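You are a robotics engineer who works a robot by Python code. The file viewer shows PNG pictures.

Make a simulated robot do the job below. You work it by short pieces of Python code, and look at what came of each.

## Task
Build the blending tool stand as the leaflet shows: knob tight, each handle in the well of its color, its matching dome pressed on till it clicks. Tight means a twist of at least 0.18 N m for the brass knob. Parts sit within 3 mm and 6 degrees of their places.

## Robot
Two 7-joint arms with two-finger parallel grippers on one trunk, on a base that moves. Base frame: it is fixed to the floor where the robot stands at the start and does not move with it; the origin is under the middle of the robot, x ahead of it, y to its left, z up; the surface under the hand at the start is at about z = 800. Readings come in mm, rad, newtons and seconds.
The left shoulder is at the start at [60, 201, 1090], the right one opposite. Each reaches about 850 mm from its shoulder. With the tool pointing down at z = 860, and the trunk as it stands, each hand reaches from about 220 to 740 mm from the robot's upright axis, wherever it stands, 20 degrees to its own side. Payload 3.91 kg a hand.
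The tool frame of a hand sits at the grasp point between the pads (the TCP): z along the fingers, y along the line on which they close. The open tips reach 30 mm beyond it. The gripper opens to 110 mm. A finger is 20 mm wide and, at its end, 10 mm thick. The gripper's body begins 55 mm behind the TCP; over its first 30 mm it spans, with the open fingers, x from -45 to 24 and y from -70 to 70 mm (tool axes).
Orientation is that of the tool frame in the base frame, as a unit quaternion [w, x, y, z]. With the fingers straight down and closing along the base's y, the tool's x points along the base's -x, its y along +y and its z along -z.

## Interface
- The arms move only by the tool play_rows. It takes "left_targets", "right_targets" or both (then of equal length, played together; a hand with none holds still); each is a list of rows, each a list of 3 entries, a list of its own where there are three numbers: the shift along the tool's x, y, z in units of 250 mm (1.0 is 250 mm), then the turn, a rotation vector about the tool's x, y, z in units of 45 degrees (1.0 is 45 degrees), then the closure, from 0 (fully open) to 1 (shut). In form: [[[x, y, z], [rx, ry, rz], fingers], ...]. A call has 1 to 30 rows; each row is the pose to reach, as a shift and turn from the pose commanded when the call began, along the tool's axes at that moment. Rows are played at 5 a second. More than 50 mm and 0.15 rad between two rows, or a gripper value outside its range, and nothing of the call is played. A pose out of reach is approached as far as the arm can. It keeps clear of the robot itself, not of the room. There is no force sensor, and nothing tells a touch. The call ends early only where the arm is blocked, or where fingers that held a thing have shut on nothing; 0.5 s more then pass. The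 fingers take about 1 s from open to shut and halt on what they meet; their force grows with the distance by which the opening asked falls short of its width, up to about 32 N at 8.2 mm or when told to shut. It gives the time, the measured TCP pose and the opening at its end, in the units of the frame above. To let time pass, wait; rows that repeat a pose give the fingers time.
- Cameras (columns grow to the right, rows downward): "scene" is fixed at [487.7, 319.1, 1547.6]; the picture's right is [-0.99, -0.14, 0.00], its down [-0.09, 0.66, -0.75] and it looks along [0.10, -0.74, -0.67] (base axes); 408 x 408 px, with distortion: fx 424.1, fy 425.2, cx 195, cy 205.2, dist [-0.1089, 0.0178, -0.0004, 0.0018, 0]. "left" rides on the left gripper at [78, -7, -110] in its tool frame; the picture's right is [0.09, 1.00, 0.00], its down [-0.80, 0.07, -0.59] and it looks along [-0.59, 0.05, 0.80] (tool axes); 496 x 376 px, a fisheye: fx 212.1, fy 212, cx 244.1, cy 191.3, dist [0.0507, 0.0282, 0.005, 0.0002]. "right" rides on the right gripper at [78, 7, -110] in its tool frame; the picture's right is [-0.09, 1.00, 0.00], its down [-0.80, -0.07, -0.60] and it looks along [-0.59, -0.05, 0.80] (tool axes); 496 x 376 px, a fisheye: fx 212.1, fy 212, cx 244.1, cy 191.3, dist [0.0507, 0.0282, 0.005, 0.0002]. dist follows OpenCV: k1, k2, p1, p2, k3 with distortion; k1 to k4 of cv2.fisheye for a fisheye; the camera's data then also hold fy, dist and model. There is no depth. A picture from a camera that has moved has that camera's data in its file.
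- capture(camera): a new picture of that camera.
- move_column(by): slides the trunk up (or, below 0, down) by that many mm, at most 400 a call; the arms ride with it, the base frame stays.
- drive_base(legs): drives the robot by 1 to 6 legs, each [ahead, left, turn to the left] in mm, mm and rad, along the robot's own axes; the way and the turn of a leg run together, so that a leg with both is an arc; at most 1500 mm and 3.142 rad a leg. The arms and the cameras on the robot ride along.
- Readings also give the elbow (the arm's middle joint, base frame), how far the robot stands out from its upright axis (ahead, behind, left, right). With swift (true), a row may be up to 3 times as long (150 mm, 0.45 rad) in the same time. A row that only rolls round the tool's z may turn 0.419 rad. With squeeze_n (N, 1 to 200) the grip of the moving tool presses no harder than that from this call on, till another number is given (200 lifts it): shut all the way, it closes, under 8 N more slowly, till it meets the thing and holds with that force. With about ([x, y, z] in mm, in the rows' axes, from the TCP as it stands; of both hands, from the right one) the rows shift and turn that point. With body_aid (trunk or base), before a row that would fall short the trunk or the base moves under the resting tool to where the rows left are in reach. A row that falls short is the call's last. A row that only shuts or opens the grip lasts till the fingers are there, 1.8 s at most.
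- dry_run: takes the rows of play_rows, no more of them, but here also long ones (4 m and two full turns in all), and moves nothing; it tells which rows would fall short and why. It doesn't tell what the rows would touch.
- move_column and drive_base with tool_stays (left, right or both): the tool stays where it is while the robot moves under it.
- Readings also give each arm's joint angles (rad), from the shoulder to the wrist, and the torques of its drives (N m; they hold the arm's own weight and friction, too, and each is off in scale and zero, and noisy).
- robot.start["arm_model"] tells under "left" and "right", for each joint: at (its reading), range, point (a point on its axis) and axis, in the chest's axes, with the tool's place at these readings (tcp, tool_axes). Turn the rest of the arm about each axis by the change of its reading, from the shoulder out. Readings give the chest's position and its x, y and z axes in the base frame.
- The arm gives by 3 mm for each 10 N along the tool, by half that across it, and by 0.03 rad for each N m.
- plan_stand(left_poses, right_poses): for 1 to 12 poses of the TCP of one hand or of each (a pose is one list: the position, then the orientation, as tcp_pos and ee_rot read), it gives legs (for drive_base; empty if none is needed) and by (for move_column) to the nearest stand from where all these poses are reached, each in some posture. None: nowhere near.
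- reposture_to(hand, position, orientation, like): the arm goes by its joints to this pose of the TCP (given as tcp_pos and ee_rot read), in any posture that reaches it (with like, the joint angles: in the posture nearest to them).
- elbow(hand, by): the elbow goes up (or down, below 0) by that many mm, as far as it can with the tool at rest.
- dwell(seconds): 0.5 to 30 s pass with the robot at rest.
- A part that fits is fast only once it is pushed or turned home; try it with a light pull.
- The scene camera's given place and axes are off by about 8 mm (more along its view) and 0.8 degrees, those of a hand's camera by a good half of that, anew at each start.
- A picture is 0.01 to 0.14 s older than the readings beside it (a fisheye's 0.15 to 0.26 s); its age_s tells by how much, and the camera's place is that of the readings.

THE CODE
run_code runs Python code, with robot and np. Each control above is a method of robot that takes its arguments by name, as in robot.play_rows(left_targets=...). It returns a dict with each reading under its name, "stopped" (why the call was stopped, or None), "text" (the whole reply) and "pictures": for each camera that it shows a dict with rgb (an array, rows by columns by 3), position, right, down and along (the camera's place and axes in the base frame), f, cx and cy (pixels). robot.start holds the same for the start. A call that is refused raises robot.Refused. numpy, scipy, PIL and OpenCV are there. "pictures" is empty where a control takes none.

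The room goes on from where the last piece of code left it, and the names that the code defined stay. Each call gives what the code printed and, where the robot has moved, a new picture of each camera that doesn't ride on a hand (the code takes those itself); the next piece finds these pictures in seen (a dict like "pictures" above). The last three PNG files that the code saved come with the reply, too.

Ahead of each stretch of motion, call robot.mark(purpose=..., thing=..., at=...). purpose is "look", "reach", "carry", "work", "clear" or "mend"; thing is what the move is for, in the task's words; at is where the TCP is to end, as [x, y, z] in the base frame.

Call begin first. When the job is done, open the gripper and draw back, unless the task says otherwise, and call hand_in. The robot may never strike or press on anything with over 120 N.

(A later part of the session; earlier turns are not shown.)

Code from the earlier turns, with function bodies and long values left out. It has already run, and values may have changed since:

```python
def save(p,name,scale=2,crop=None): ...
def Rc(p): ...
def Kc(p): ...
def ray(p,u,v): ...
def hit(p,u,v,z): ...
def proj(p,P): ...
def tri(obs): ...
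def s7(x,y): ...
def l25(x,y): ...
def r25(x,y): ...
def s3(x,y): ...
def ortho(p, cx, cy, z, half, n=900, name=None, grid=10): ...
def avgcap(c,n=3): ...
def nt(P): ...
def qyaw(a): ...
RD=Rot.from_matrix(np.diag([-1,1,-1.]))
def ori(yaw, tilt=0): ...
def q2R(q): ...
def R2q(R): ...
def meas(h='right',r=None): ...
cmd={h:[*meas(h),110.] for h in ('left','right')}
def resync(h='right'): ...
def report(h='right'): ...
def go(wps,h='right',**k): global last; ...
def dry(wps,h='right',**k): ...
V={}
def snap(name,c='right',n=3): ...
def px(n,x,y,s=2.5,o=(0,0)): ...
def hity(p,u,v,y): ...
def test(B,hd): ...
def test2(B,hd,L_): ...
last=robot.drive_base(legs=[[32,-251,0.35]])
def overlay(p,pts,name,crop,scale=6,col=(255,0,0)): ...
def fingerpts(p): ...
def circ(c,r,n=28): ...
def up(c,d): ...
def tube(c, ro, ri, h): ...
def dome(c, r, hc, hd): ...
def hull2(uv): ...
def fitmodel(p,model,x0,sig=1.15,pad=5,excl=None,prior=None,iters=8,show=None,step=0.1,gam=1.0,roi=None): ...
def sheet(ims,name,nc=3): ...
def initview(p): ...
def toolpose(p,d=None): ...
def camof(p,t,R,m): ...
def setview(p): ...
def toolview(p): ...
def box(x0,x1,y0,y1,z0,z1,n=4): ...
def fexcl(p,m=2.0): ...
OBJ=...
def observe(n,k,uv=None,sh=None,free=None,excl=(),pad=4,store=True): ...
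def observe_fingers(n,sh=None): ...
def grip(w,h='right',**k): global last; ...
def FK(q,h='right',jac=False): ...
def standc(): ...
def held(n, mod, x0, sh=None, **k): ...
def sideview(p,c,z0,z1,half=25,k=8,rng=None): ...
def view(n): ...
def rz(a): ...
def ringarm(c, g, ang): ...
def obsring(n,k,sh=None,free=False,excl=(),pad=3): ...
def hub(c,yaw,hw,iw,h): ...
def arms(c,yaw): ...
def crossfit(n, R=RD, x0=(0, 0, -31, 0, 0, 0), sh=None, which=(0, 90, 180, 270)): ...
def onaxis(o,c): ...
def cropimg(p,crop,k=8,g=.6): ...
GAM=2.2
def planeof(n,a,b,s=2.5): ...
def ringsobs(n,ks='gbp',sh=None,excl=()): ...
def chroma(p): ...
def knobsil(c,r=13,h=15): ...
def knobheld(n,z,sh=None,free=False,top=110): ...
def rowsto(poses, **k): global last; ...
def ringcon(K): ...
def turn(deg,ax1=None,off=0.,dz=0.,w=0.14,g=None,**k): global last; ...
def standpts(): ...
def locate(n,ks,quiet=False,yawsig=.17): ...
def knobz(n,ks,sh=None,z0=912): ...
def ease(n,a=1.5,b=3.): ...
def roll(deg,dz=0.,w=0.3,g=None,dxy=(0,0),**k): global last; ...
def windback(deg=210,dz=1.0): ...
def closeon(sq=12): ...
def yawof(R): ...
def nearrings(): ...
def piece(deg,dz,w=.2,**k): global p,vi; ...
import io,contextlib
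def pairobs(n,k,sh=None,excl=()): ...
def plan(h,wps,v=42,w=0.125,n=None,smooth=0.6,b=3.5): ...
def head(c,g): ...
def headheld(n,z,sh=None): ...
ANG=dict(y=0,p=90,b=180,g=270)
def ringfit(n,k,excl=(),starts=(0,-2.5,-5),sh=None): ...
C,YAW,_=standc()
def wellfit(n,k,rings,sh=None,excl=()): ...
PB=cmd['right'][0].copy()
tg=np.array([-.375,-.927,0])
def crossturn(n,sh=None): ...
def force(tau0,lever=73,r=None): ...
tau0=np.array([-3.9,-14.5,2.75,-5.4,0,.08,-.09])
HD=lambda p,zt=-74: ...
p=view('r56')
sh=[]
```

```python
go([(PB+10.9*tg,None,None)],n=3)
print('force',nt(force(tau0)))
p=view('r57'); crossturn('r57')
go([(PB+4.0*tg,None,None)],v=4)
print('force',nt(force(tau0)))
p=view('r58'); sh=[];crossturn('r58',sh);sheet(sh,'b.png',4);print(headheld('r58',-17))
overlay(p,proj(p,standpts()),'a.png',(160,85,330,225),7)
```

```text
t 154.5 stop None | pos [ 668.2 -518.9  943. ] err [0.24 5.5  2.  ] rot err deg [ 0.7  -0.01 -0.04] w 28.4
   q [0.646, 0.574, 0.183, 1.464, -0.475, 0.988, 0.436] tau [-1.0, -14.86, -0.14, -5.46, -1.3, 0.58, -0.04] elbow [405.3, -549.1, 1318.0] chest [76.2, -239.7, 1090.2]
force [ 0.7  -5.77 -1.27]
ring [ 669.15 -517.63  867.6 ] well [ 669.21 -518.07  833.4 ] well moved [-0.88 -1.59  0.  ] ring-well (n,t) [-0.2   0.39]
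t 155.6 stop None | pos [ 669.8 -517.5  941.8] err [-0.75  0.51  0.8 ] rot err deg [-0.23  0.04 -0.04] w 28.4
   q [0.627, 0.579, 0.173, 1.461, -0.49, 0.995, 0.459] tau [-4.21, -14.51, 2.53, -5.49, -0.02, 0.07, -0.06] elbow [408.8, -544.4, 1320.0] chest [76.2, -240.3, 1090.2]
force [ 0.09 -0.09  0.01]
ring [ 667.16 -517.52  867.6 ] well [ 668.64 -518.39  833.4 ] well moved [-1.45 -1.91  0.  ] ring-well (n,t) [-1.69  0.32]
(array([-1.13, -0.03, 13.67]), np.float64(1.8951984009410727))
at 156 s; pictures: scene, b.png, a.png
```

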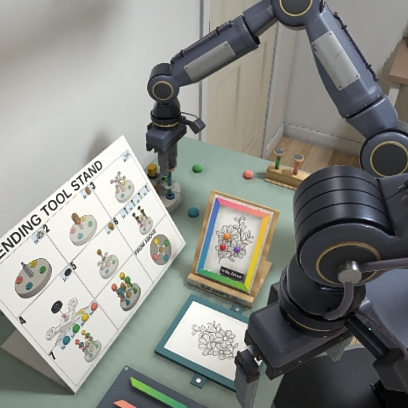

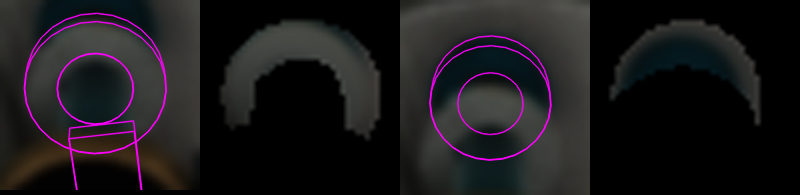

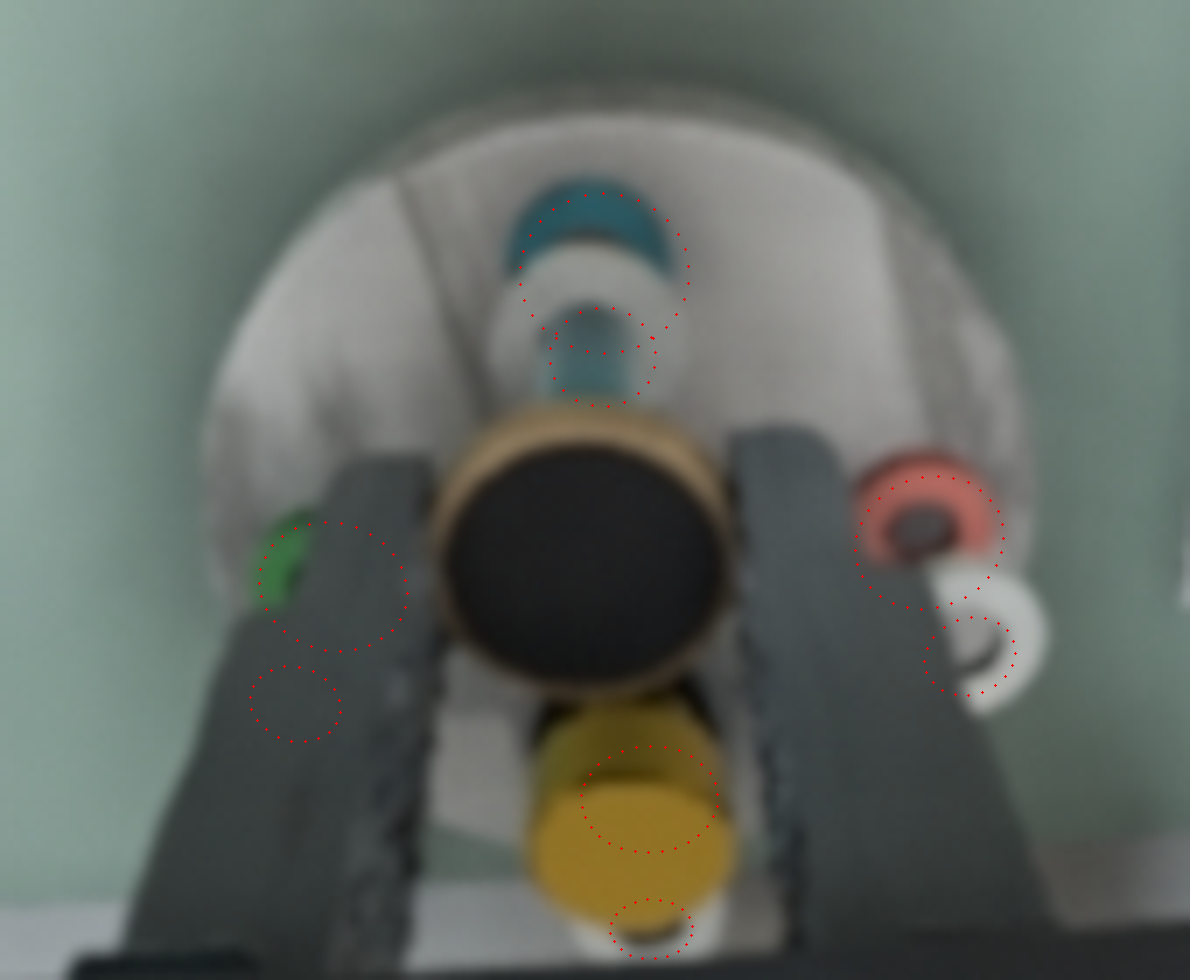

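```python
t,R=toolpose(p); print('tool',t,'tip',t+(R*RD.inv()).apply([-.7,0,-104]))
sh=[]
def rimfit(n,sh=None,excl=()):
    p=V[n]; q=chroma(p); q['rgb']=np.repeat((q['rgb'][...,1]-q['rgb'][...,0]+10)[...,None],3,2)*5
    return fitmodel(q,lambda x:[[np.r_[circ([x[0],x[1],824],x[2],48),circ([x[0],x[1],801],x[2],48)]]],[C[0],C[1],73],sig=1,show=sh,pad=4,excl=fexcl(p)+list(excl)+[hull2(proj(p,circ([C[0],C[1],824],67)))[1]]+[hull2(proj(p,circ(OBJ[k+'ring'][0],18)))[1] for k in 'gpby'])[0]
for n in ('r19','r53','r54','r55','r56','r57','r58'):
    with contextlib.redirect_stdout(io.StringIO()): xb=observe(n,'bdome',store=False,sh=sh if n=='r58' else None);xg=observe(n,'gdome',store=False)
    r_=rimfit(n,sh if n=='r58' else None,[[(215,150),(275,150),(275,230),(215,230)]])
    print(n,'bdome',xb-OBJ['bdome'][0][:2],'gdome',xg-OBJ['gdome'][0][:2],'rim',r_-[C[0],C[1],0])
sheet(sh,'b.png'); save(p,'a.png',2.5)
```

```text
tool [ 669.47 -518.43  941.64] tip [ 668.38 -518.7   837.64]
r19 bdome [ 0.18 -0.22] gdome [-0.13 -0.6 ] rim [-0.27  0.1  71.82]
r53 bdome [-0.16  0.05] gdome [-0.3  -0.82] rim [ 0.63 -0.47 72.65]
r54 bdome [ 0.18 -0.14] gdome [-0.82  0.07] rim [ 0.02 -0.21 72.24]
r55 bdome [0.3  0.47] gdome [-0.35 -0.32] rim [ 0.45 -0.84 72.82]
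r56 bdome [0.09 0.2 ] gdome [-0.5   0.06] rim [-0.12 -0.89 72.76]
r57 bdome [0.29 0.21] gdome [-0.77 -1.01] rim [ 0.29 -1.38 72.87]
r58 bdome [-0.14 -0.27] gdome [-0.69 -0.66] rim [-0.57 -1.5  72.51]
at 156 s; pictures: b.png, a.png
```

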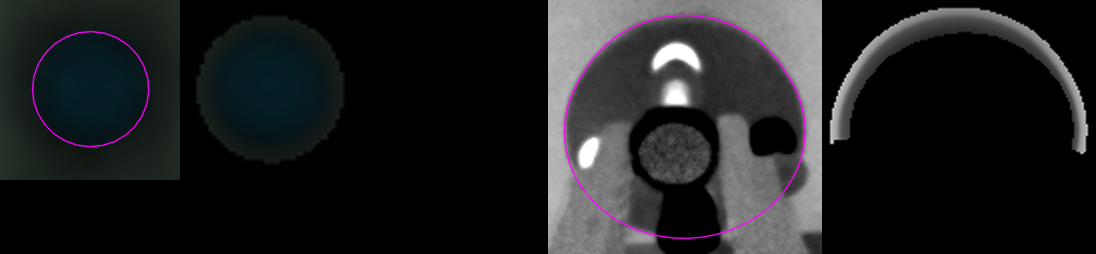

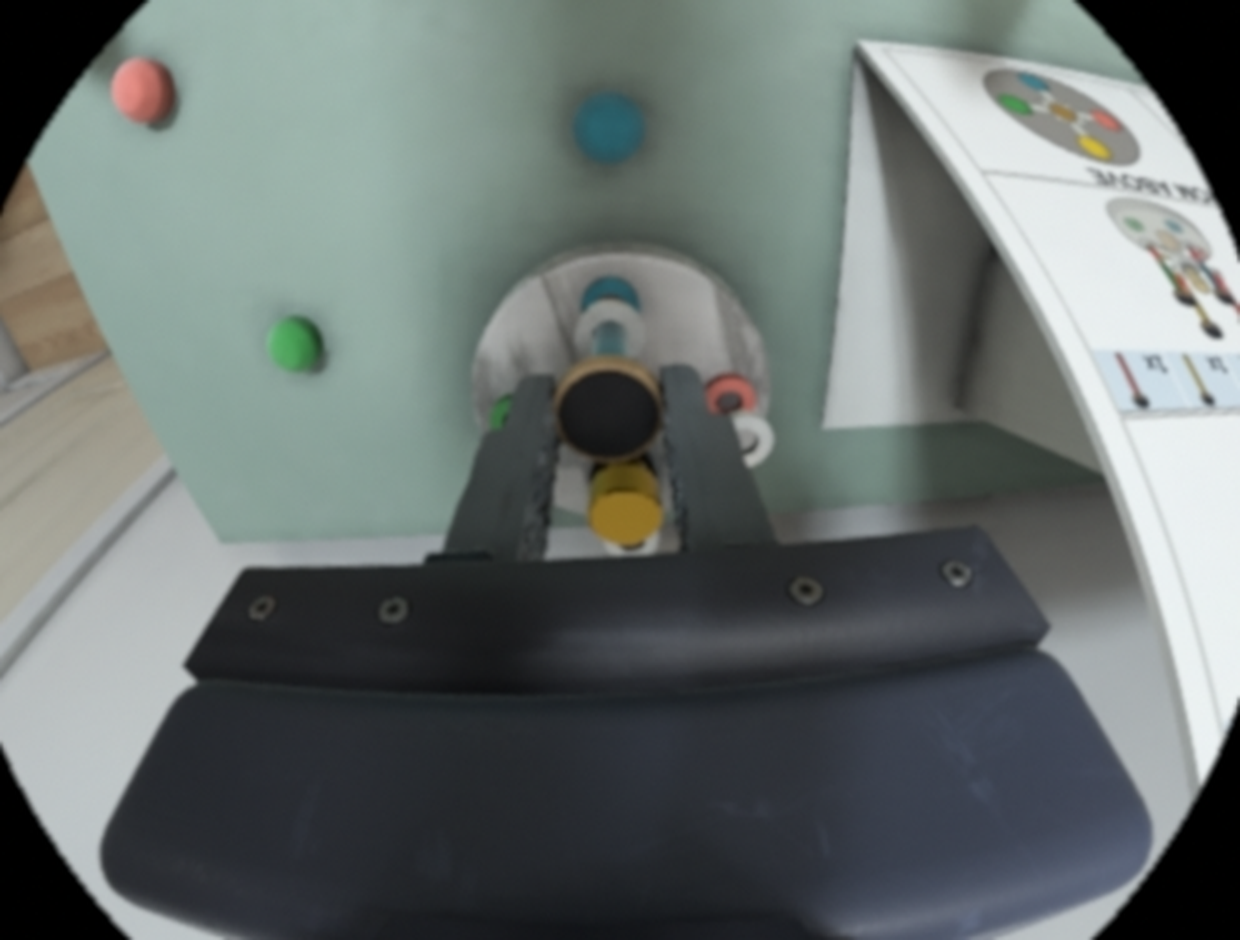

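```python
robot.mark(purpose='carry',thing='blue handle',at=[670,-518,929])
go([(cmd['right'][0]+[0,0.1,-12.6],None,None)],v=5,squeeze_n=20)
print('force',nt(force(tau0,104)))
p=view('r59');print(headheld('r59',-17))
sheet([cropimg(V[n],(205,90,285,190),8,1) for n in ('r58','r59')]+[cropimg(snap('s3','scene'),(140,155,190,215),13,1)],'a.png')
```

```text
t 156.9 stop None | pos [ 670.4 -517.   930.8] err [-0.15  0.91  2.4 ] rot err deg [-0.23  0.04 -0.15] w 28.2
   q [0.628, 0.6, 0.166, 1.466, -0.497, 0.965, 0.464] tau [-4.53, -12.04, 2.5, -4.15, 0.31, -0.14, -0.06] elbow [412.9, -542.5, 1313.8] chest [75.8, -240.2, 1090.3]
force [ 0.09  1.36 -5.32]
(array([-0.93,  0.02, 13.64]), np.float64(1.7980390222822262))
at 157 s; pictures: scene, a.png
```

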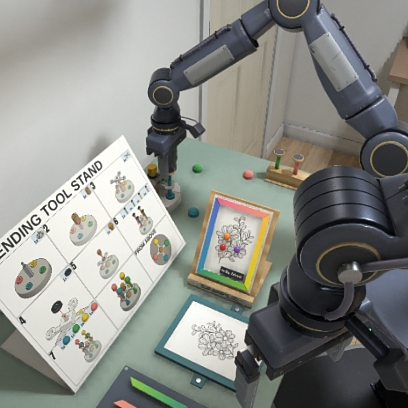

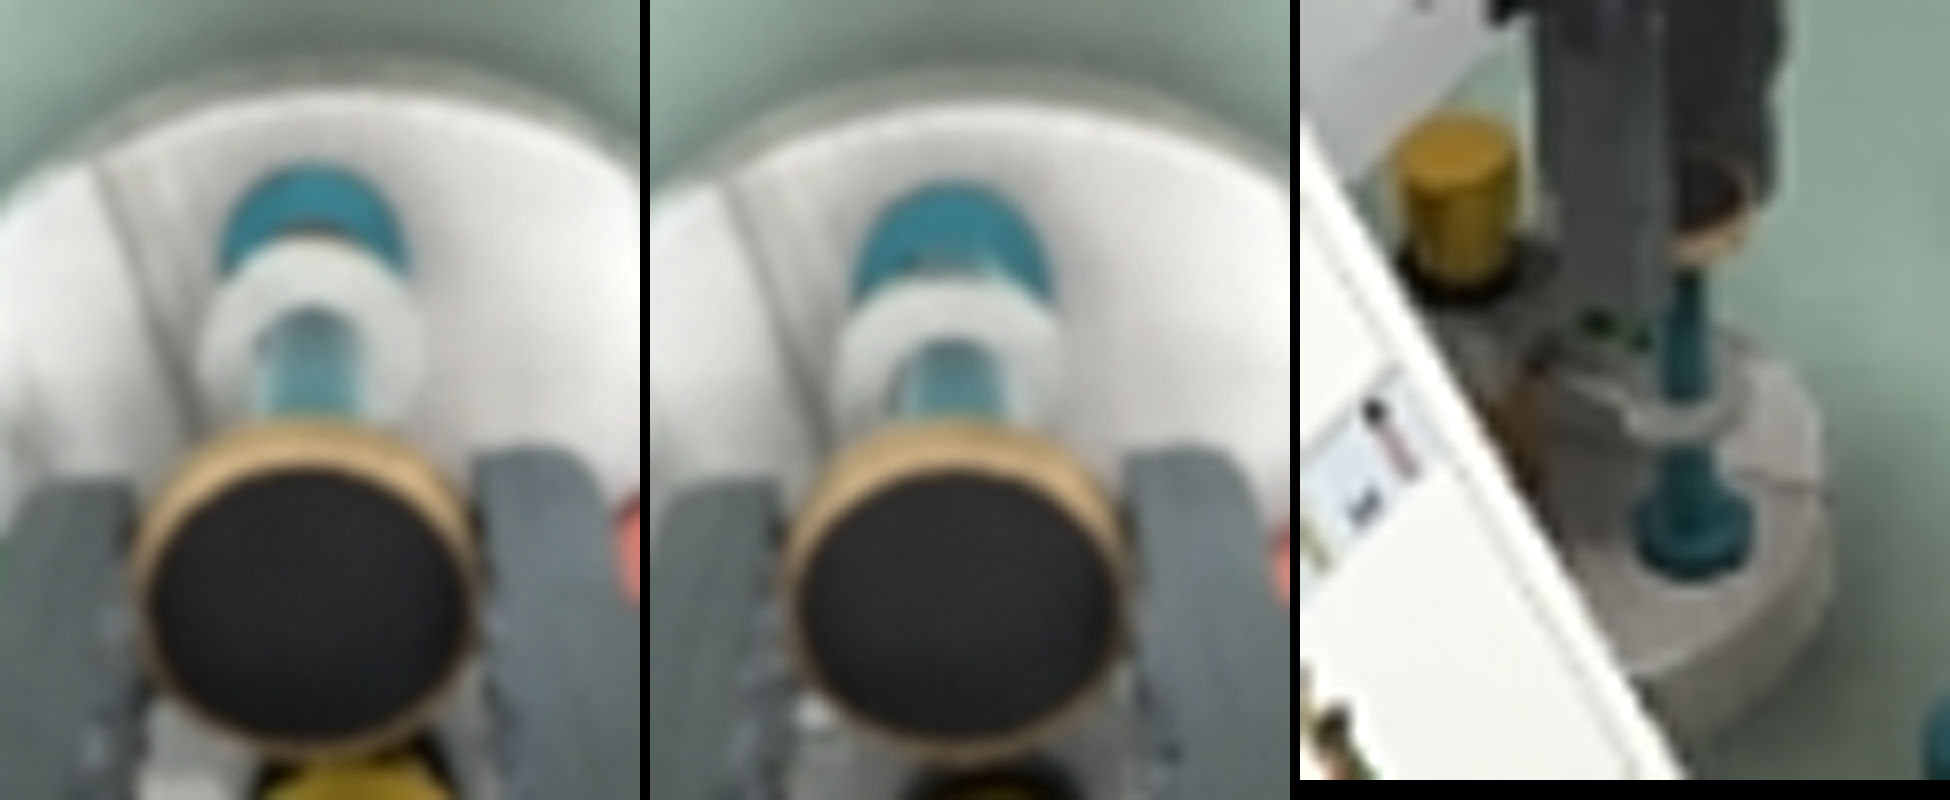

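```python
HD=lambda p,zt=-63:[hull2(proj(p,(toolpose(p)[0]+(toolpose(p)[1]*RD.inv()).apply(P))))[1] for P in (np.r_[circ([-.5,0,-17],16.5),circ([-.5,0,-25],16.5)],np.r_[circ([0,0,-25],7),circ([-1,0,zt],8)])]
sh=[];crossturn('r59',sh)
for n in ('r58','r59'):
    rp,e=ringfit(n,'p',(),(0,2),sh); w=wellfit(n,'p',rp,sh); V[n]['obs']={}; print(rp,w,nt(rp-w))
sheet(sh,'b.png',3)
```

```text
ring [ 669.13 -516.39  867.6 ] well [ 668.87 -517.87  833.4 ] well moved [-1.22 -1.39  0.  ] ring-well (n,t) [-0.26  1.48]
[ 731.35 -487.36  867.6 ] [ 732.23 -486.62  833.41] [-0.58 -1.   34.19]
[ 732.24 -486.73  867.6 ] [ 732.83 -486.33  833.41] [-0.42 -0.58 34.19]
at 157 s; pictures: b.png
```

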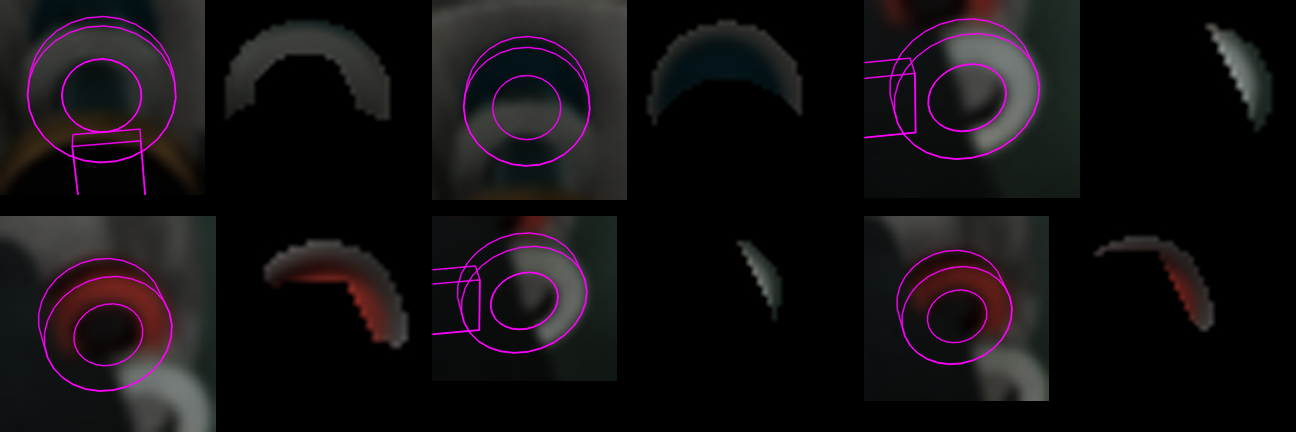

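```python
robot.mark(purpose='clear',thing='blue handle',at=[670,-518,929])
grip(44)
robot.mark(purpose='reach',thing='brass knob',at=[716,-535,921])
go([([716.2,-535.3,920.5],ori(-16),None)],v=18)
p=view('r60'); sh=[]
RW={}
for k in 'gp':
    r_,e=ringfit('r60',k,(),(0,2),sh); RW[k]=(r_,wellfit('r60',k,r_,sh))
ry,e=ringfit('r60','y',[hull2(proj(p,circ(np.r_[C[:2],909],15)))[1]],(0,2),sh); p['obs']={}
print(RW,ry,rimfit('r60',sh,[[(200,30),(285,30),(285,230),(200,230)]]),toolpose(p)[0])
sheet(sh,'b.png',3); overlay(p,proj(p,standpts()),'a.png',(160,40,330,220),7)
```

```text
t 157.7 stop None | pos [ 671.2 -515.3  928.1] err [ 0.65  2.61 -0.3 ] rot err deg [-0.21  0.15 -0.15] w 44.6
   q [0.627, 0.604, 0.166, 1.468, -0.497, 0.963, 0.468] tau [-3.37, -15.42, 2.87, -4.77, 0.09, -0.04, -0.12] elbow [417.2, -540.6, 1312.1] chest [76.3, -240.2, 1090.1]
t 159.1 stop None | pos [ 717.2 -534.2  920.8] err [1.  1.1 0.3] rot err deg [ 0.11 -0.02  0.02] w 44.6
   q [0.642, 0.73, 0.182, 1.234, -0.489, 1.056, 0.328] tau [-4.42, -16.86, 2.26, -4.95, -0.04, -0.02, -0.06] elbow [442.4, -545.7, 1280.0] chest [76.4, -240.3, 1090.2]
{'g': (array([ 702.18, -582.32,  867.6 ]), array([ 699.99, -579.42,  833.46])), 'p': (array([ 734.64, -488.59,  867.6 ]), array([ 734.89, -488.17,  833.41]))} [ 765.22 -551.86  867.6 ] [ 718.27 -535.14   72.02] [ 716.61 -534.91  921.09]
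at 159 s; pictures: scene, b.png, a.png
```

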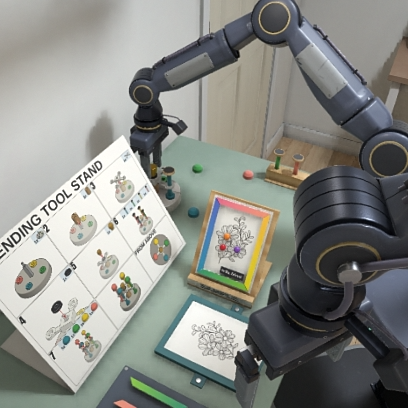

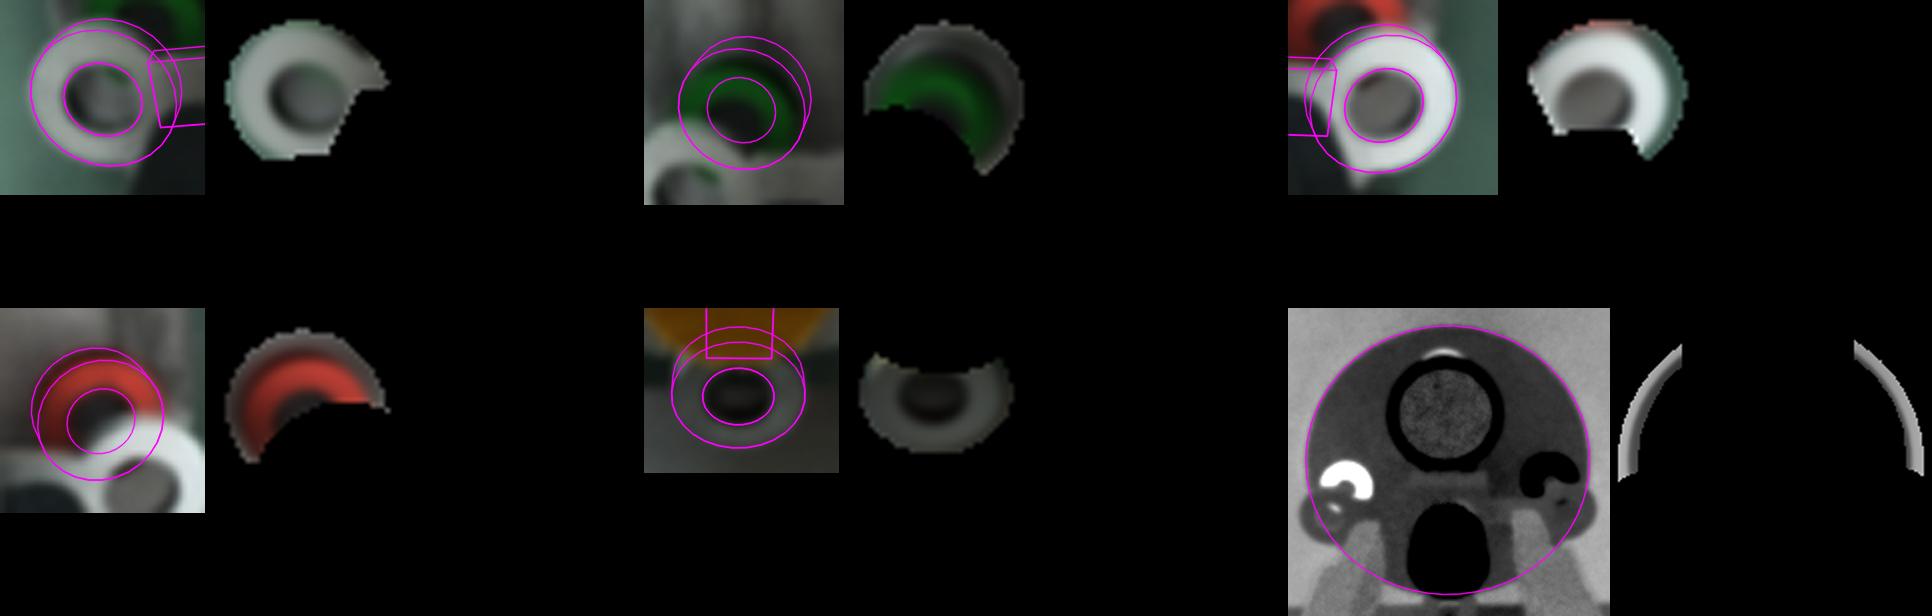

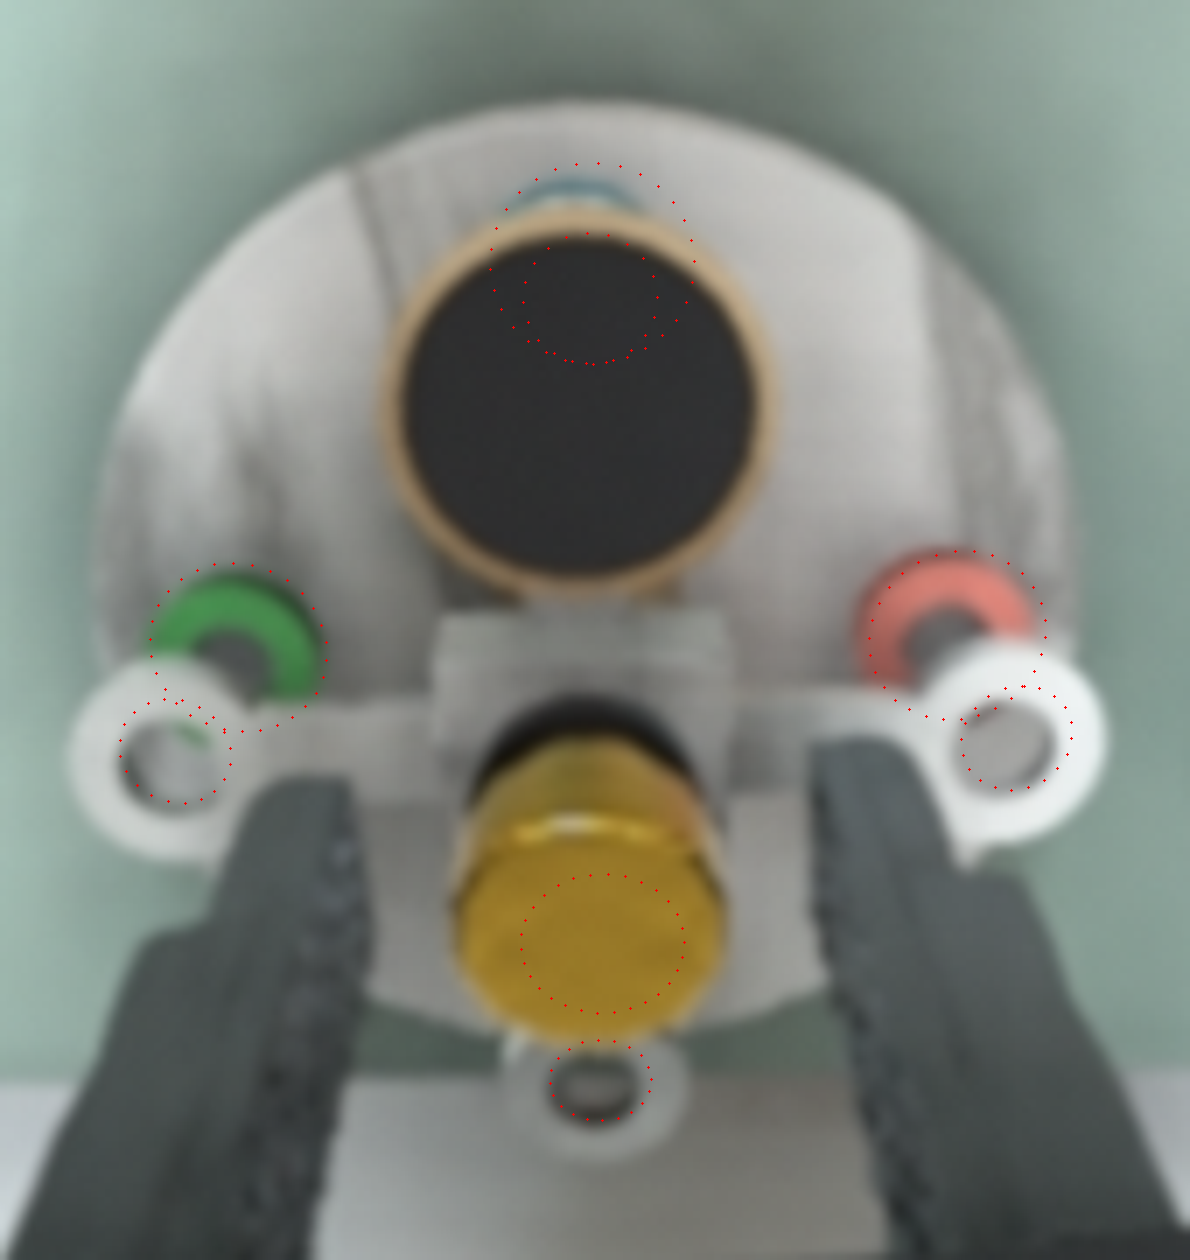

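```python
robot.mark(purpose='work',thing='brass knob',at=[716,-535,919])
rowsto([([716.5,-535.5,920.5],cmd['right'][1],0)]*2,squeeze_n=32)
if last['right_gripper_width']>26.5: closeon(32)
for i in range(2):
    roll(-8,w=.07,dz=-2 if i==0 else 0)
    if last['right_joint torques'][6]>.34: break
p=view('r61'); overlay(p,proj(p,standpts()),'a.png',(160,40,330,220),7)
```

```text
t 160.3 stop None | pos [ 717.4 -533.7  920.9] err [0.9 1.8 0.4] rot err deg [0.13 0.1  0.02] w 25.5
   q [0.642, 0.731, 0.182, 1.23, -0.489, 1.058, 0.326] tau [-3.4, -16.97, 1.6, -5.97, -0.48, 0.05, -0.07] elbow [441.6, -545.5, 1279.6] chest [76.3, -240.0, 1090.2]
t 161.5 stop None | pos [ 717.5 -533.8  920.9] err [1.  1.7 2.4] rot err deg [0.27 0.18 0.8 ] w 25.2
   q [0.627, 0.733, 0.155, 1.227, -0.466, 1.056, 0.438] tau [-3.13, -14.92, 0.89, -5.21, -0.12, -0.11, 0.26] elbow [444.4, -545.5, 1284.5] chest [75.9, -239.9, 1090.3]
t 162.6 stop None | pos [ 717.8 -534.1  921.1] err [1.3 1.4 2.6] rot err deg [-0.11  0.03  0.68] w 25.1
   q [0.623, 0.731, 0.152, 1.227, -0.473, 1.058, 0.585] tau [-3.54, -15.05, 1.15, -3.91, 0.16, 0.41, 0.21] elbow [444.3, -543.9, 1279.9] chest [77.4, -239.8, 1089.0]
at 163 s; pictures: scene, a.png
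```

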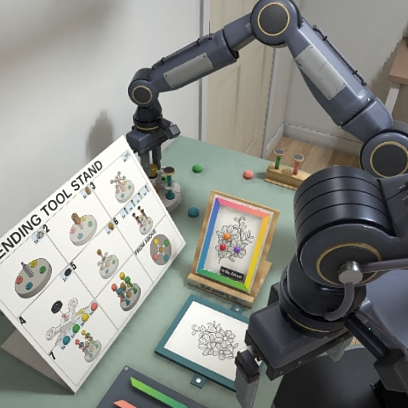

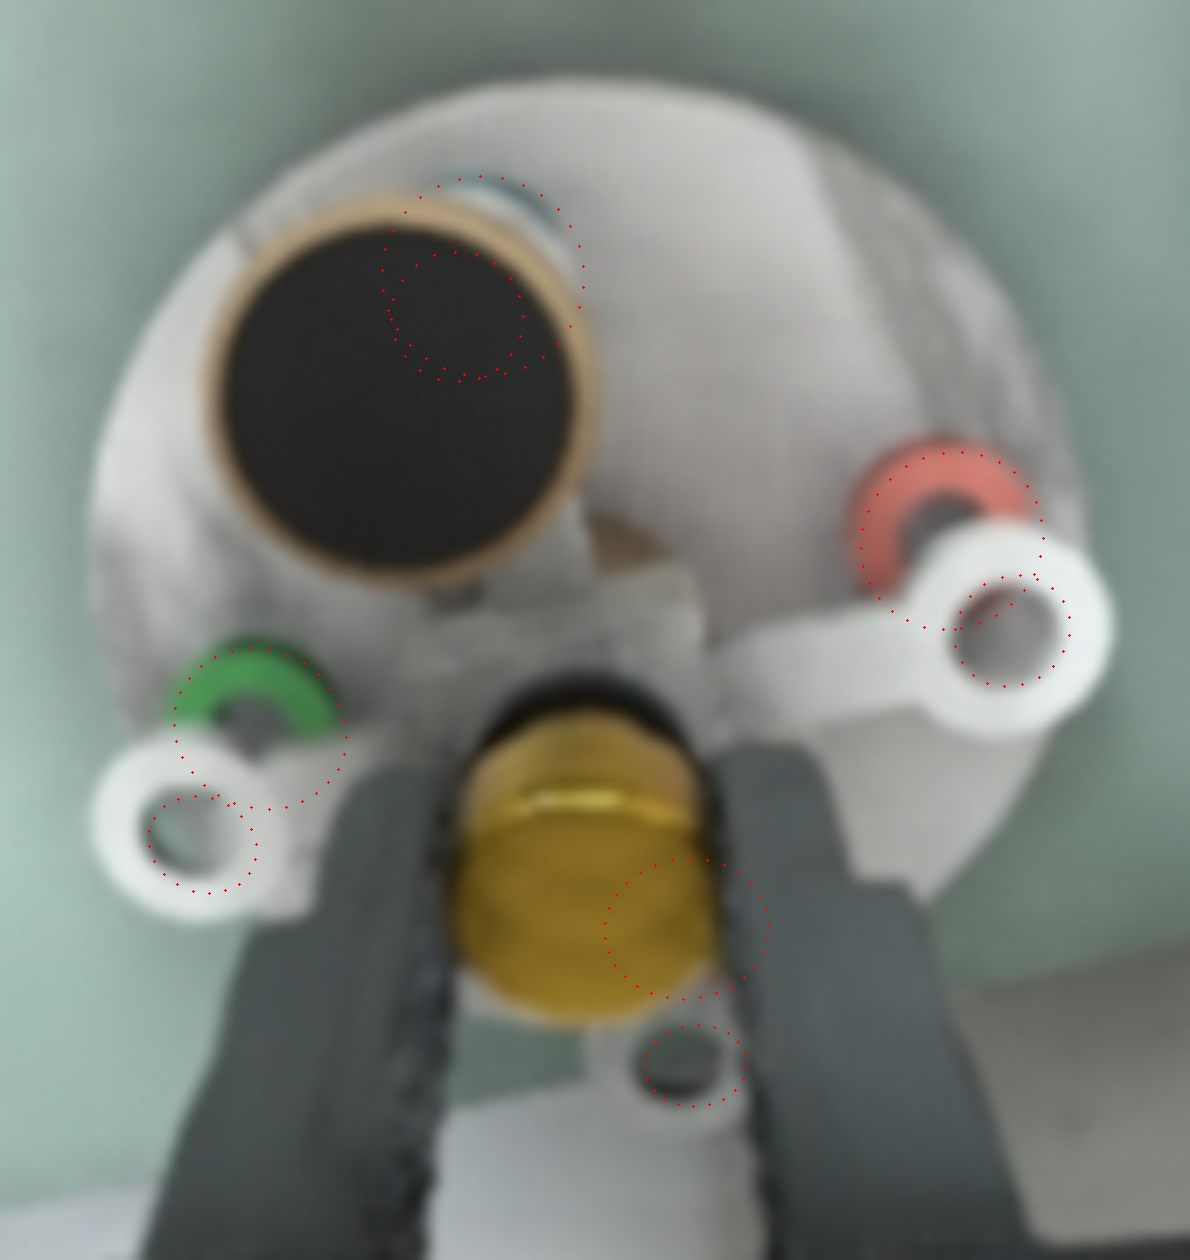

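```python
robot.mark(purpose='clear',thing='brass knob',at=[716,-535,975])
grip(40)
p=view('r62'); sh=[]
def wellfit2(n,k,ring,c0,sh=None,excl=()):
    p=V[n]; cr=ring; ang=np.degrees(np.arctan2(C[1]-cr[1],C[0]-cr[0])); ra=ringarm(cr,[12.6,6.75,5],ang)
    x,e=fitmodel(p,lambda x:tube([x[0],x[1],833.4],12.5,6.75,8)+ra[:4],c0[:2],sig=1,gam=GAM,show=sh,pad=2,prior=[5,5],excl=fexcl(p,1)+list(excl)+[hull2(proj(p,circ(cr,10)))[1]],roi=lambda x:tube([x[0],x[1],833.4],12.5,6.75,8)[0][0])
    return np.r_[x,833.4]
RW={}
for k in 'gp':
    r_,e=ringfit('r62',k,(),(-1.5,0,1.5),sh); RW[k]=(r_,wellfit2('r62',k,r_,r_,sh))
ry,e=ringfit('r62','y',[hull2(proj(p,circ(np.r_[C[:2],909],15)))[1]],(-2,0),sh)
for i,nm in enumerate(('rings','wells')):
    d=RW['p'][i]-RW['g'][i]; print(nm,(RW['p'][i]+RW['g'][i])/2,np.degrees(np.arctan2(d[1],d[0]))-90,np.linalg.norm(d))
print(ry,fitmodel(p,lambda x:[[circ([x[0],x[1],913.3],x[2])]],[669,-518,13.6],sig=1,gam=GAM,pad=1.5,show=sh))
observe('r62','gdome',store=False)
sheet(sh,'b.png',3)
```

```text
t 163.4 stop None | pos [ 716.5 -533.5  918.8] err [0.  2.  0.3] rot err deg [-0.19  0.17  0.09] w 40.3
   q [0.621, 0.731, 0.148, 1.232, -0.473, 1.051, 0.597] tau [-4.93, -16.71, 2.28, -5.13, 0.05, 0.0, -0.05] elbow [444.3, -543.9, 1279.9] chest [77.6, -240.1, 1088.9]
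rings [ 716.09 -533.82  867.6 ] -20.917314698724013 99.59970271154549
wells [ 715.58 -532.59  833.4 ] -20.12327234267194 98.25588406166008
[ 762.22 -551.61  867.6 ] (array([ 669.83, -517.29,   13.76]), np.float64(1.5005531546545243))
r62 gdome [ 618.21 -678.03] z 799.7 rms 10.6
at 163 s; pictures: scene, b.png
```

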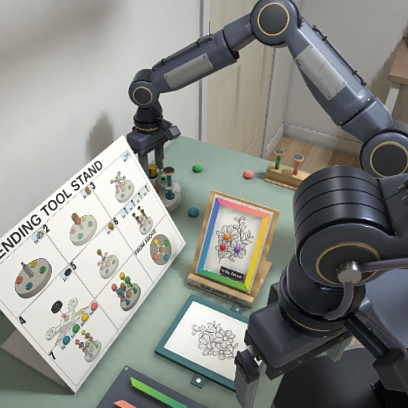

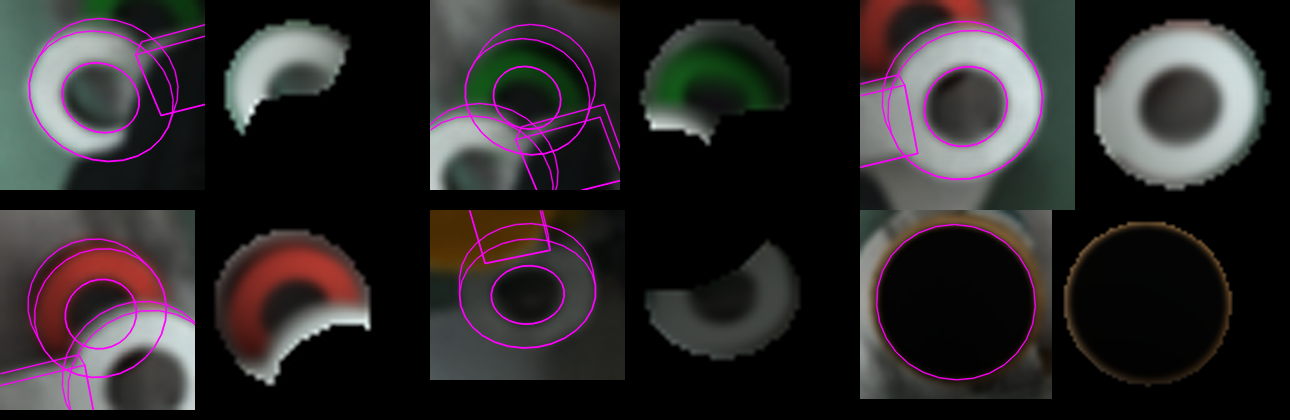

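```python
def colorful(p,gray):
    q=dict(p); im=255*(np.asarray(p['rgb'],float)/255)**2.2; g=255*(np.array(gray,float)/255)**2.2; g/=np.linalg.norm(g)
    q['rgb']=128+3*(im-(im@g)[...,None]*g); return q
def grayat(p,P): u,v=proj(p,P).round().astype(int); return p['rgb'][v-1:v+2,u-1:u+2].reshape(-1,3).mean(0)
def wellfit3(n,k,ring,sh=None,excl=()):
    p=V[n]; cr=ring; ang=np.degrees(np.arctan2(C[1]-cr[1],C[0]-cr[0])); ra=ringarm(cr,[12.6,6.75,5],ang)
    q=colorful(p,[150,150,148])
    x,e=fitmodel(q,lambda x:tube([x[0],x[1],833.4],12.5,6.75,8)[:3]+ra[:2],cr[:2],sig=1,show=sh,pad=3,prior=[5,5],excl=fexcl(p,1)+list(excl)+[hull2(proj(p,circ(cr,10)))[1]],roi=lambda x:tube([x[0],x[1],833.4],12.5,6.75,8)[0][0])
    return np.r_[x,833.4]
sh=[]
for n in ('r19','r60','r61','r62'):
    RW={}
    for k in 'gp':
        r_,e=ringfit(n,k,(),(-1.5,0,1.5)); RW[k]=(r_,wellfit3(n,k,r_,sh))
    for i,nm in enumerate(('rings','wells')):
        d=RW['p'][i]-RW['g'][i]; print(n,nm,(RW['p'][i]+RW['g'][i])/2,np.degrees(np.arctan2(d[1],d[0]))-90,np.linalg.norm(d))
sheet(sh,'b.png',4)
```

```text
r19 rings [ 717.  -533.6  867.6] -19.58064901373686 99.92480872250326
r19 wells [ 717.55 -533.41  833.4 ] -19.626942423494285 100.09053091395451
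r60 rings [ 718.41 -535.46  867.6 ] -19.104670957181312 99.18721520351929
r60 wells [ 718.73 -535.36  833.4 ] -18.640126480762774 99.69240362664854
r61 rings [ 716.   -534.19  867.6 ] -20.964780000796026 99.89643042385357
r61 wells [ 716.28 -534.11  833.4 ] -18.91343612031052 100.09743389636685
r62 rings [ 716.09 -533.82  867.6 ] -20.917314698724013 99.59970271154549
r62 wells [ 716.28 -533.65  833.4 ] -18.71782562571748 99.82877117440593
at 163 s; pictures: b.png
```

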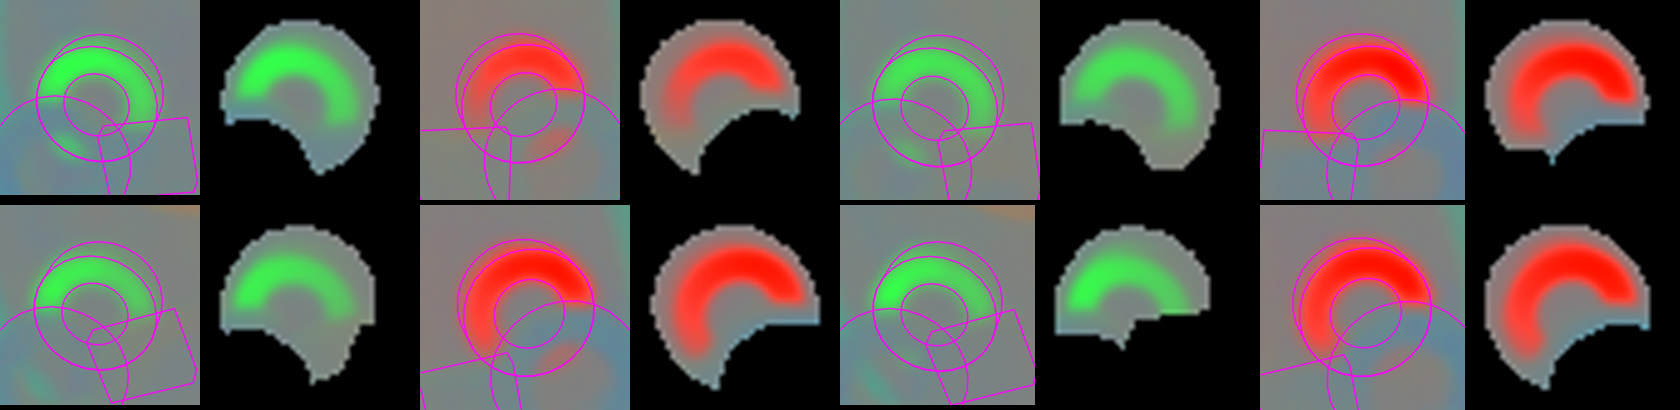

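```python
C=np.array([716.3,-533.9,833.4]); YAW=-18.8
robot.mark(purpose='mend',thing='white cross, turned out of line by the knob',at=[716,-534,900])
go([([715.9,-534.7,914],ori(-21.0),46),([715.9,-534.7,900],None,None)],v=9,w=.1,smooth=.3)
closeon(32)
def align(n,sh=None,ks='gp'):
    RW={}
    for k in ks:
        r_,e=ringfit(n,k,(),(-2,0),sh); RW[k]=(r_,wellfit3(n,k,r_,sh))
    a=[]
    for i,nm in enumerate(('rings','wells')):
        d=RW[ks[1]][i]-RW[ks[0]][i]; a.append(np.degrees(np.arctan2(d[1],d[0]))-ANG[ks[1]]); print(n,nm,(RW[ks[1]][i]+RW[ks[0]][i])/2,'%.2f %.2f'%(a[-1],np.linalg.norm(d)))
    return a[0]-a[1]
roll(2.5,w=.03)
p=view('r63'); sh=[]; print(align('r63',sh)); sheet(sh,'b.png',4); save(p,'a.png',6,(150,30,340,225))
```

```text
t 165.2 stop None | pos [ 716.2 -533.1  899.9] err [ 0.3  1.6 -0.1] rot err deg [-0.13 -0.09  0.02] w 45.5
   q [0.648, 0.763, 0.175, 1.241, -0.503, 1.016, 0.426] tau [-4.86, -16.87, 2.66, -5.15, -0.03, 0.02, -0.05] elbow [449.7, -549.9, 1271.8] chest [77.6, -240.1, 1089.0]
t 166.2 stop None | pos [ 716.4 -533.4  899.9] err [ 0.5  1.3 -0.1] rot err deg [-0.13 -0.09  0.02] w 31.4
   q [0.648, 0.764, 0.175, 1.239, -0.503, 1.019, 0.424] tau [-4.88, -16.56, 3.1, -4.93, 0.23, 0.02, -0.08] elbow [449.7, -549.9, 1271.8] chest [77.6, -240.2, 1089.0]
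t 167.2 stop None | pos [ 716.3 -533.3  899.9] err [ 0.4  1.4 -0.1] rot err deg [-0.09  0.13 -0.61] w 31.3
   q [0.649, 0.764, 0.18, 1.239, -0.508, 1.019, 0.393] tau [-5.15, -15.97, 4.02, -4.64, 0.08, 0.01, -0.46] elbow [448.0, -548.1, 1271.6] chest [77.5, -240.3, 1089.0]
r63 rings [ 715.23 -533.9   867.6 ] -19.46 98.68
r63 wells [ 715.56 -533.9   833.4 ] -18.19 99.36
-1.2721220105911613
at 167 s; pictures: scene, b.png, a.png
```

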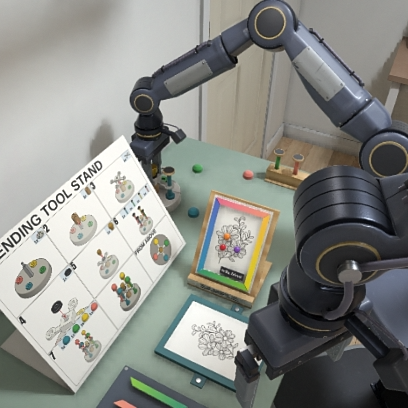

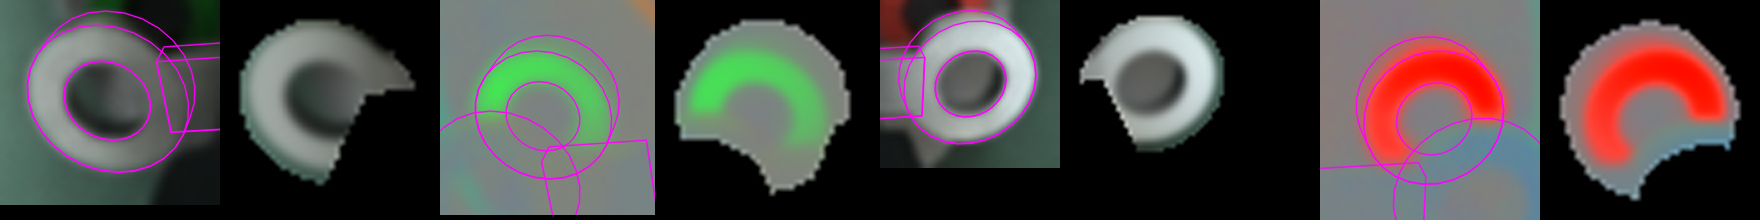

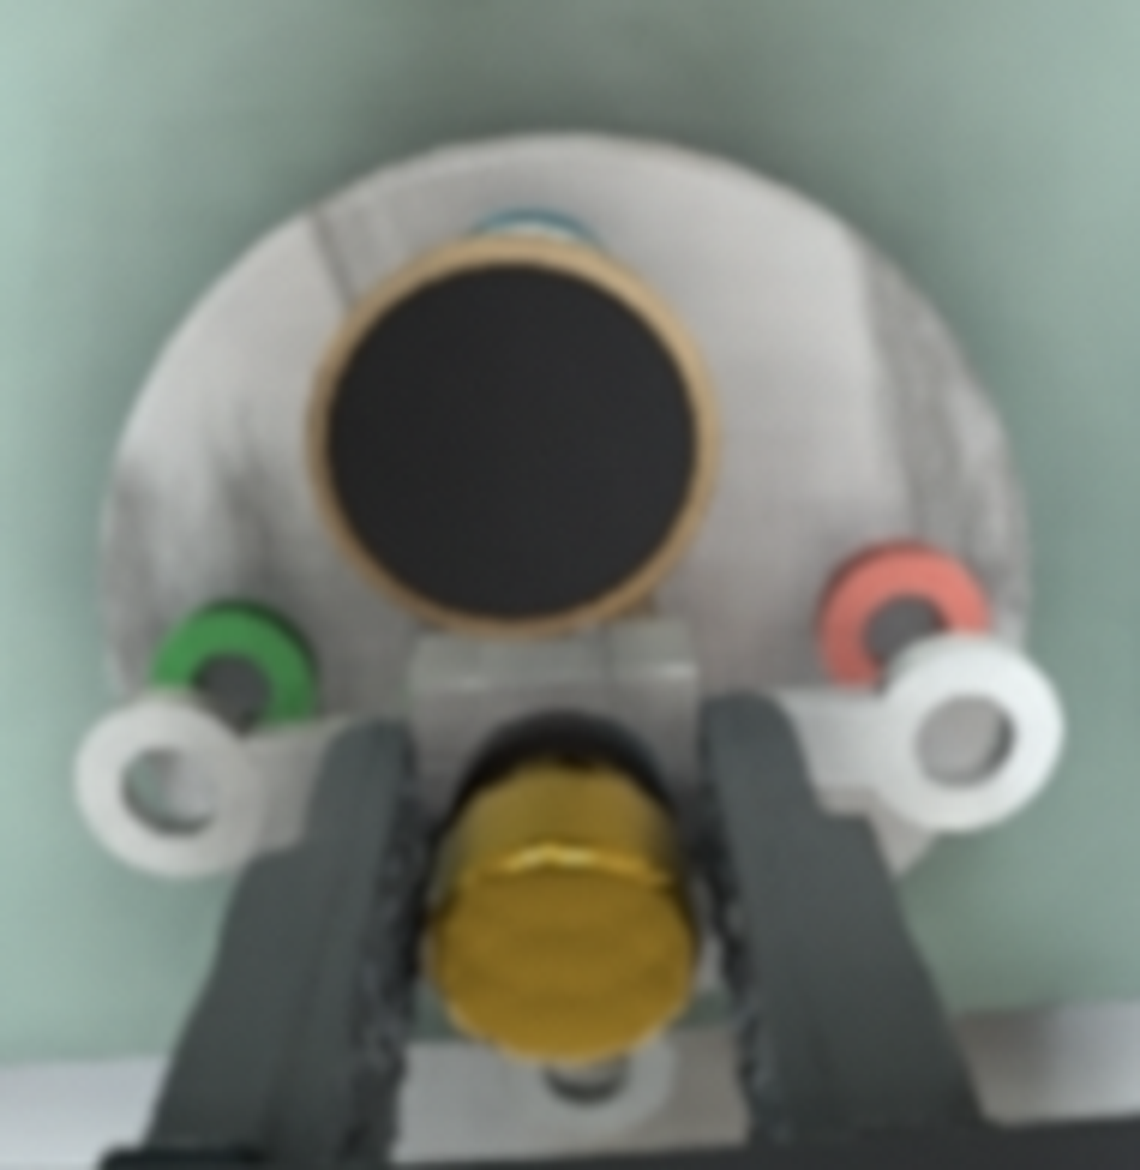

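```python
roll(1.35,w=.03)
p=view('r64'); e=align('r64'); print(e)
if e>-.55:
    robot.mark(purpose='clear',thing='white cross',at=[716,-535,975])
    grip(48); p=view('r65'); print(align('r65'))
    print(fitmodel(p,lambda x:[[circ([x[0],x[1],913.3],x[2])]],[668,-518,13.6],sig=1,gam=GAM,pad=1.5))
save(p,'a.png',6,(150,30,340,225))
```

```text
t 168.1 stop None | pos [ 716.3 -533.3  899.9] err [ 0.4  1.4 -0.1] rot err deg [ 0.03  0.23 -0.34] w 31.3
   q [0.653, 0.764, 0.185, 1.239, -0.511, 1.021, 0.37] tau [-5.38, -15.83, 3.94, -4.65, 0.07, 0.04, -0.51] elbow [448.0, -548.1, 1271.6] chest [77.6, -240.3, 1089.0]
r64 rings [ 716.25 -533.71  867.6 ] -18.16 99.40
r64 wells [ 716.53 -533.71  833.4 ] -18.26 99.93
0.09390902253028344
t 168.9 stop None | pos [ 716.7 -531.7  900.6] err [0.8 3.  0.6] rot err deg [-0.1   0.13  0.13] w 48.2
   q [0.653, 0.764, 0.187, 1.239, -0.511, 1.023, 0.361] tau [-4.32, -16.78, 2.69, -5.58, -0.03, 0.16, -0.13] elbow [448.0, -548.1, 1271.6] chest [77.6, -240.0, 1089.0]
r65 rings [ 716.21 -533.34  867.6 ] -17.48 99.72
r65 wells [ 716.49 -533.29  833.4 ] -18.48 100.15
1.009412653107404
(array([ 668.73, -519.51,   13.81]), np.float64(0.8180897763888735))
at 169 s; pictures: scene, a.png
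```

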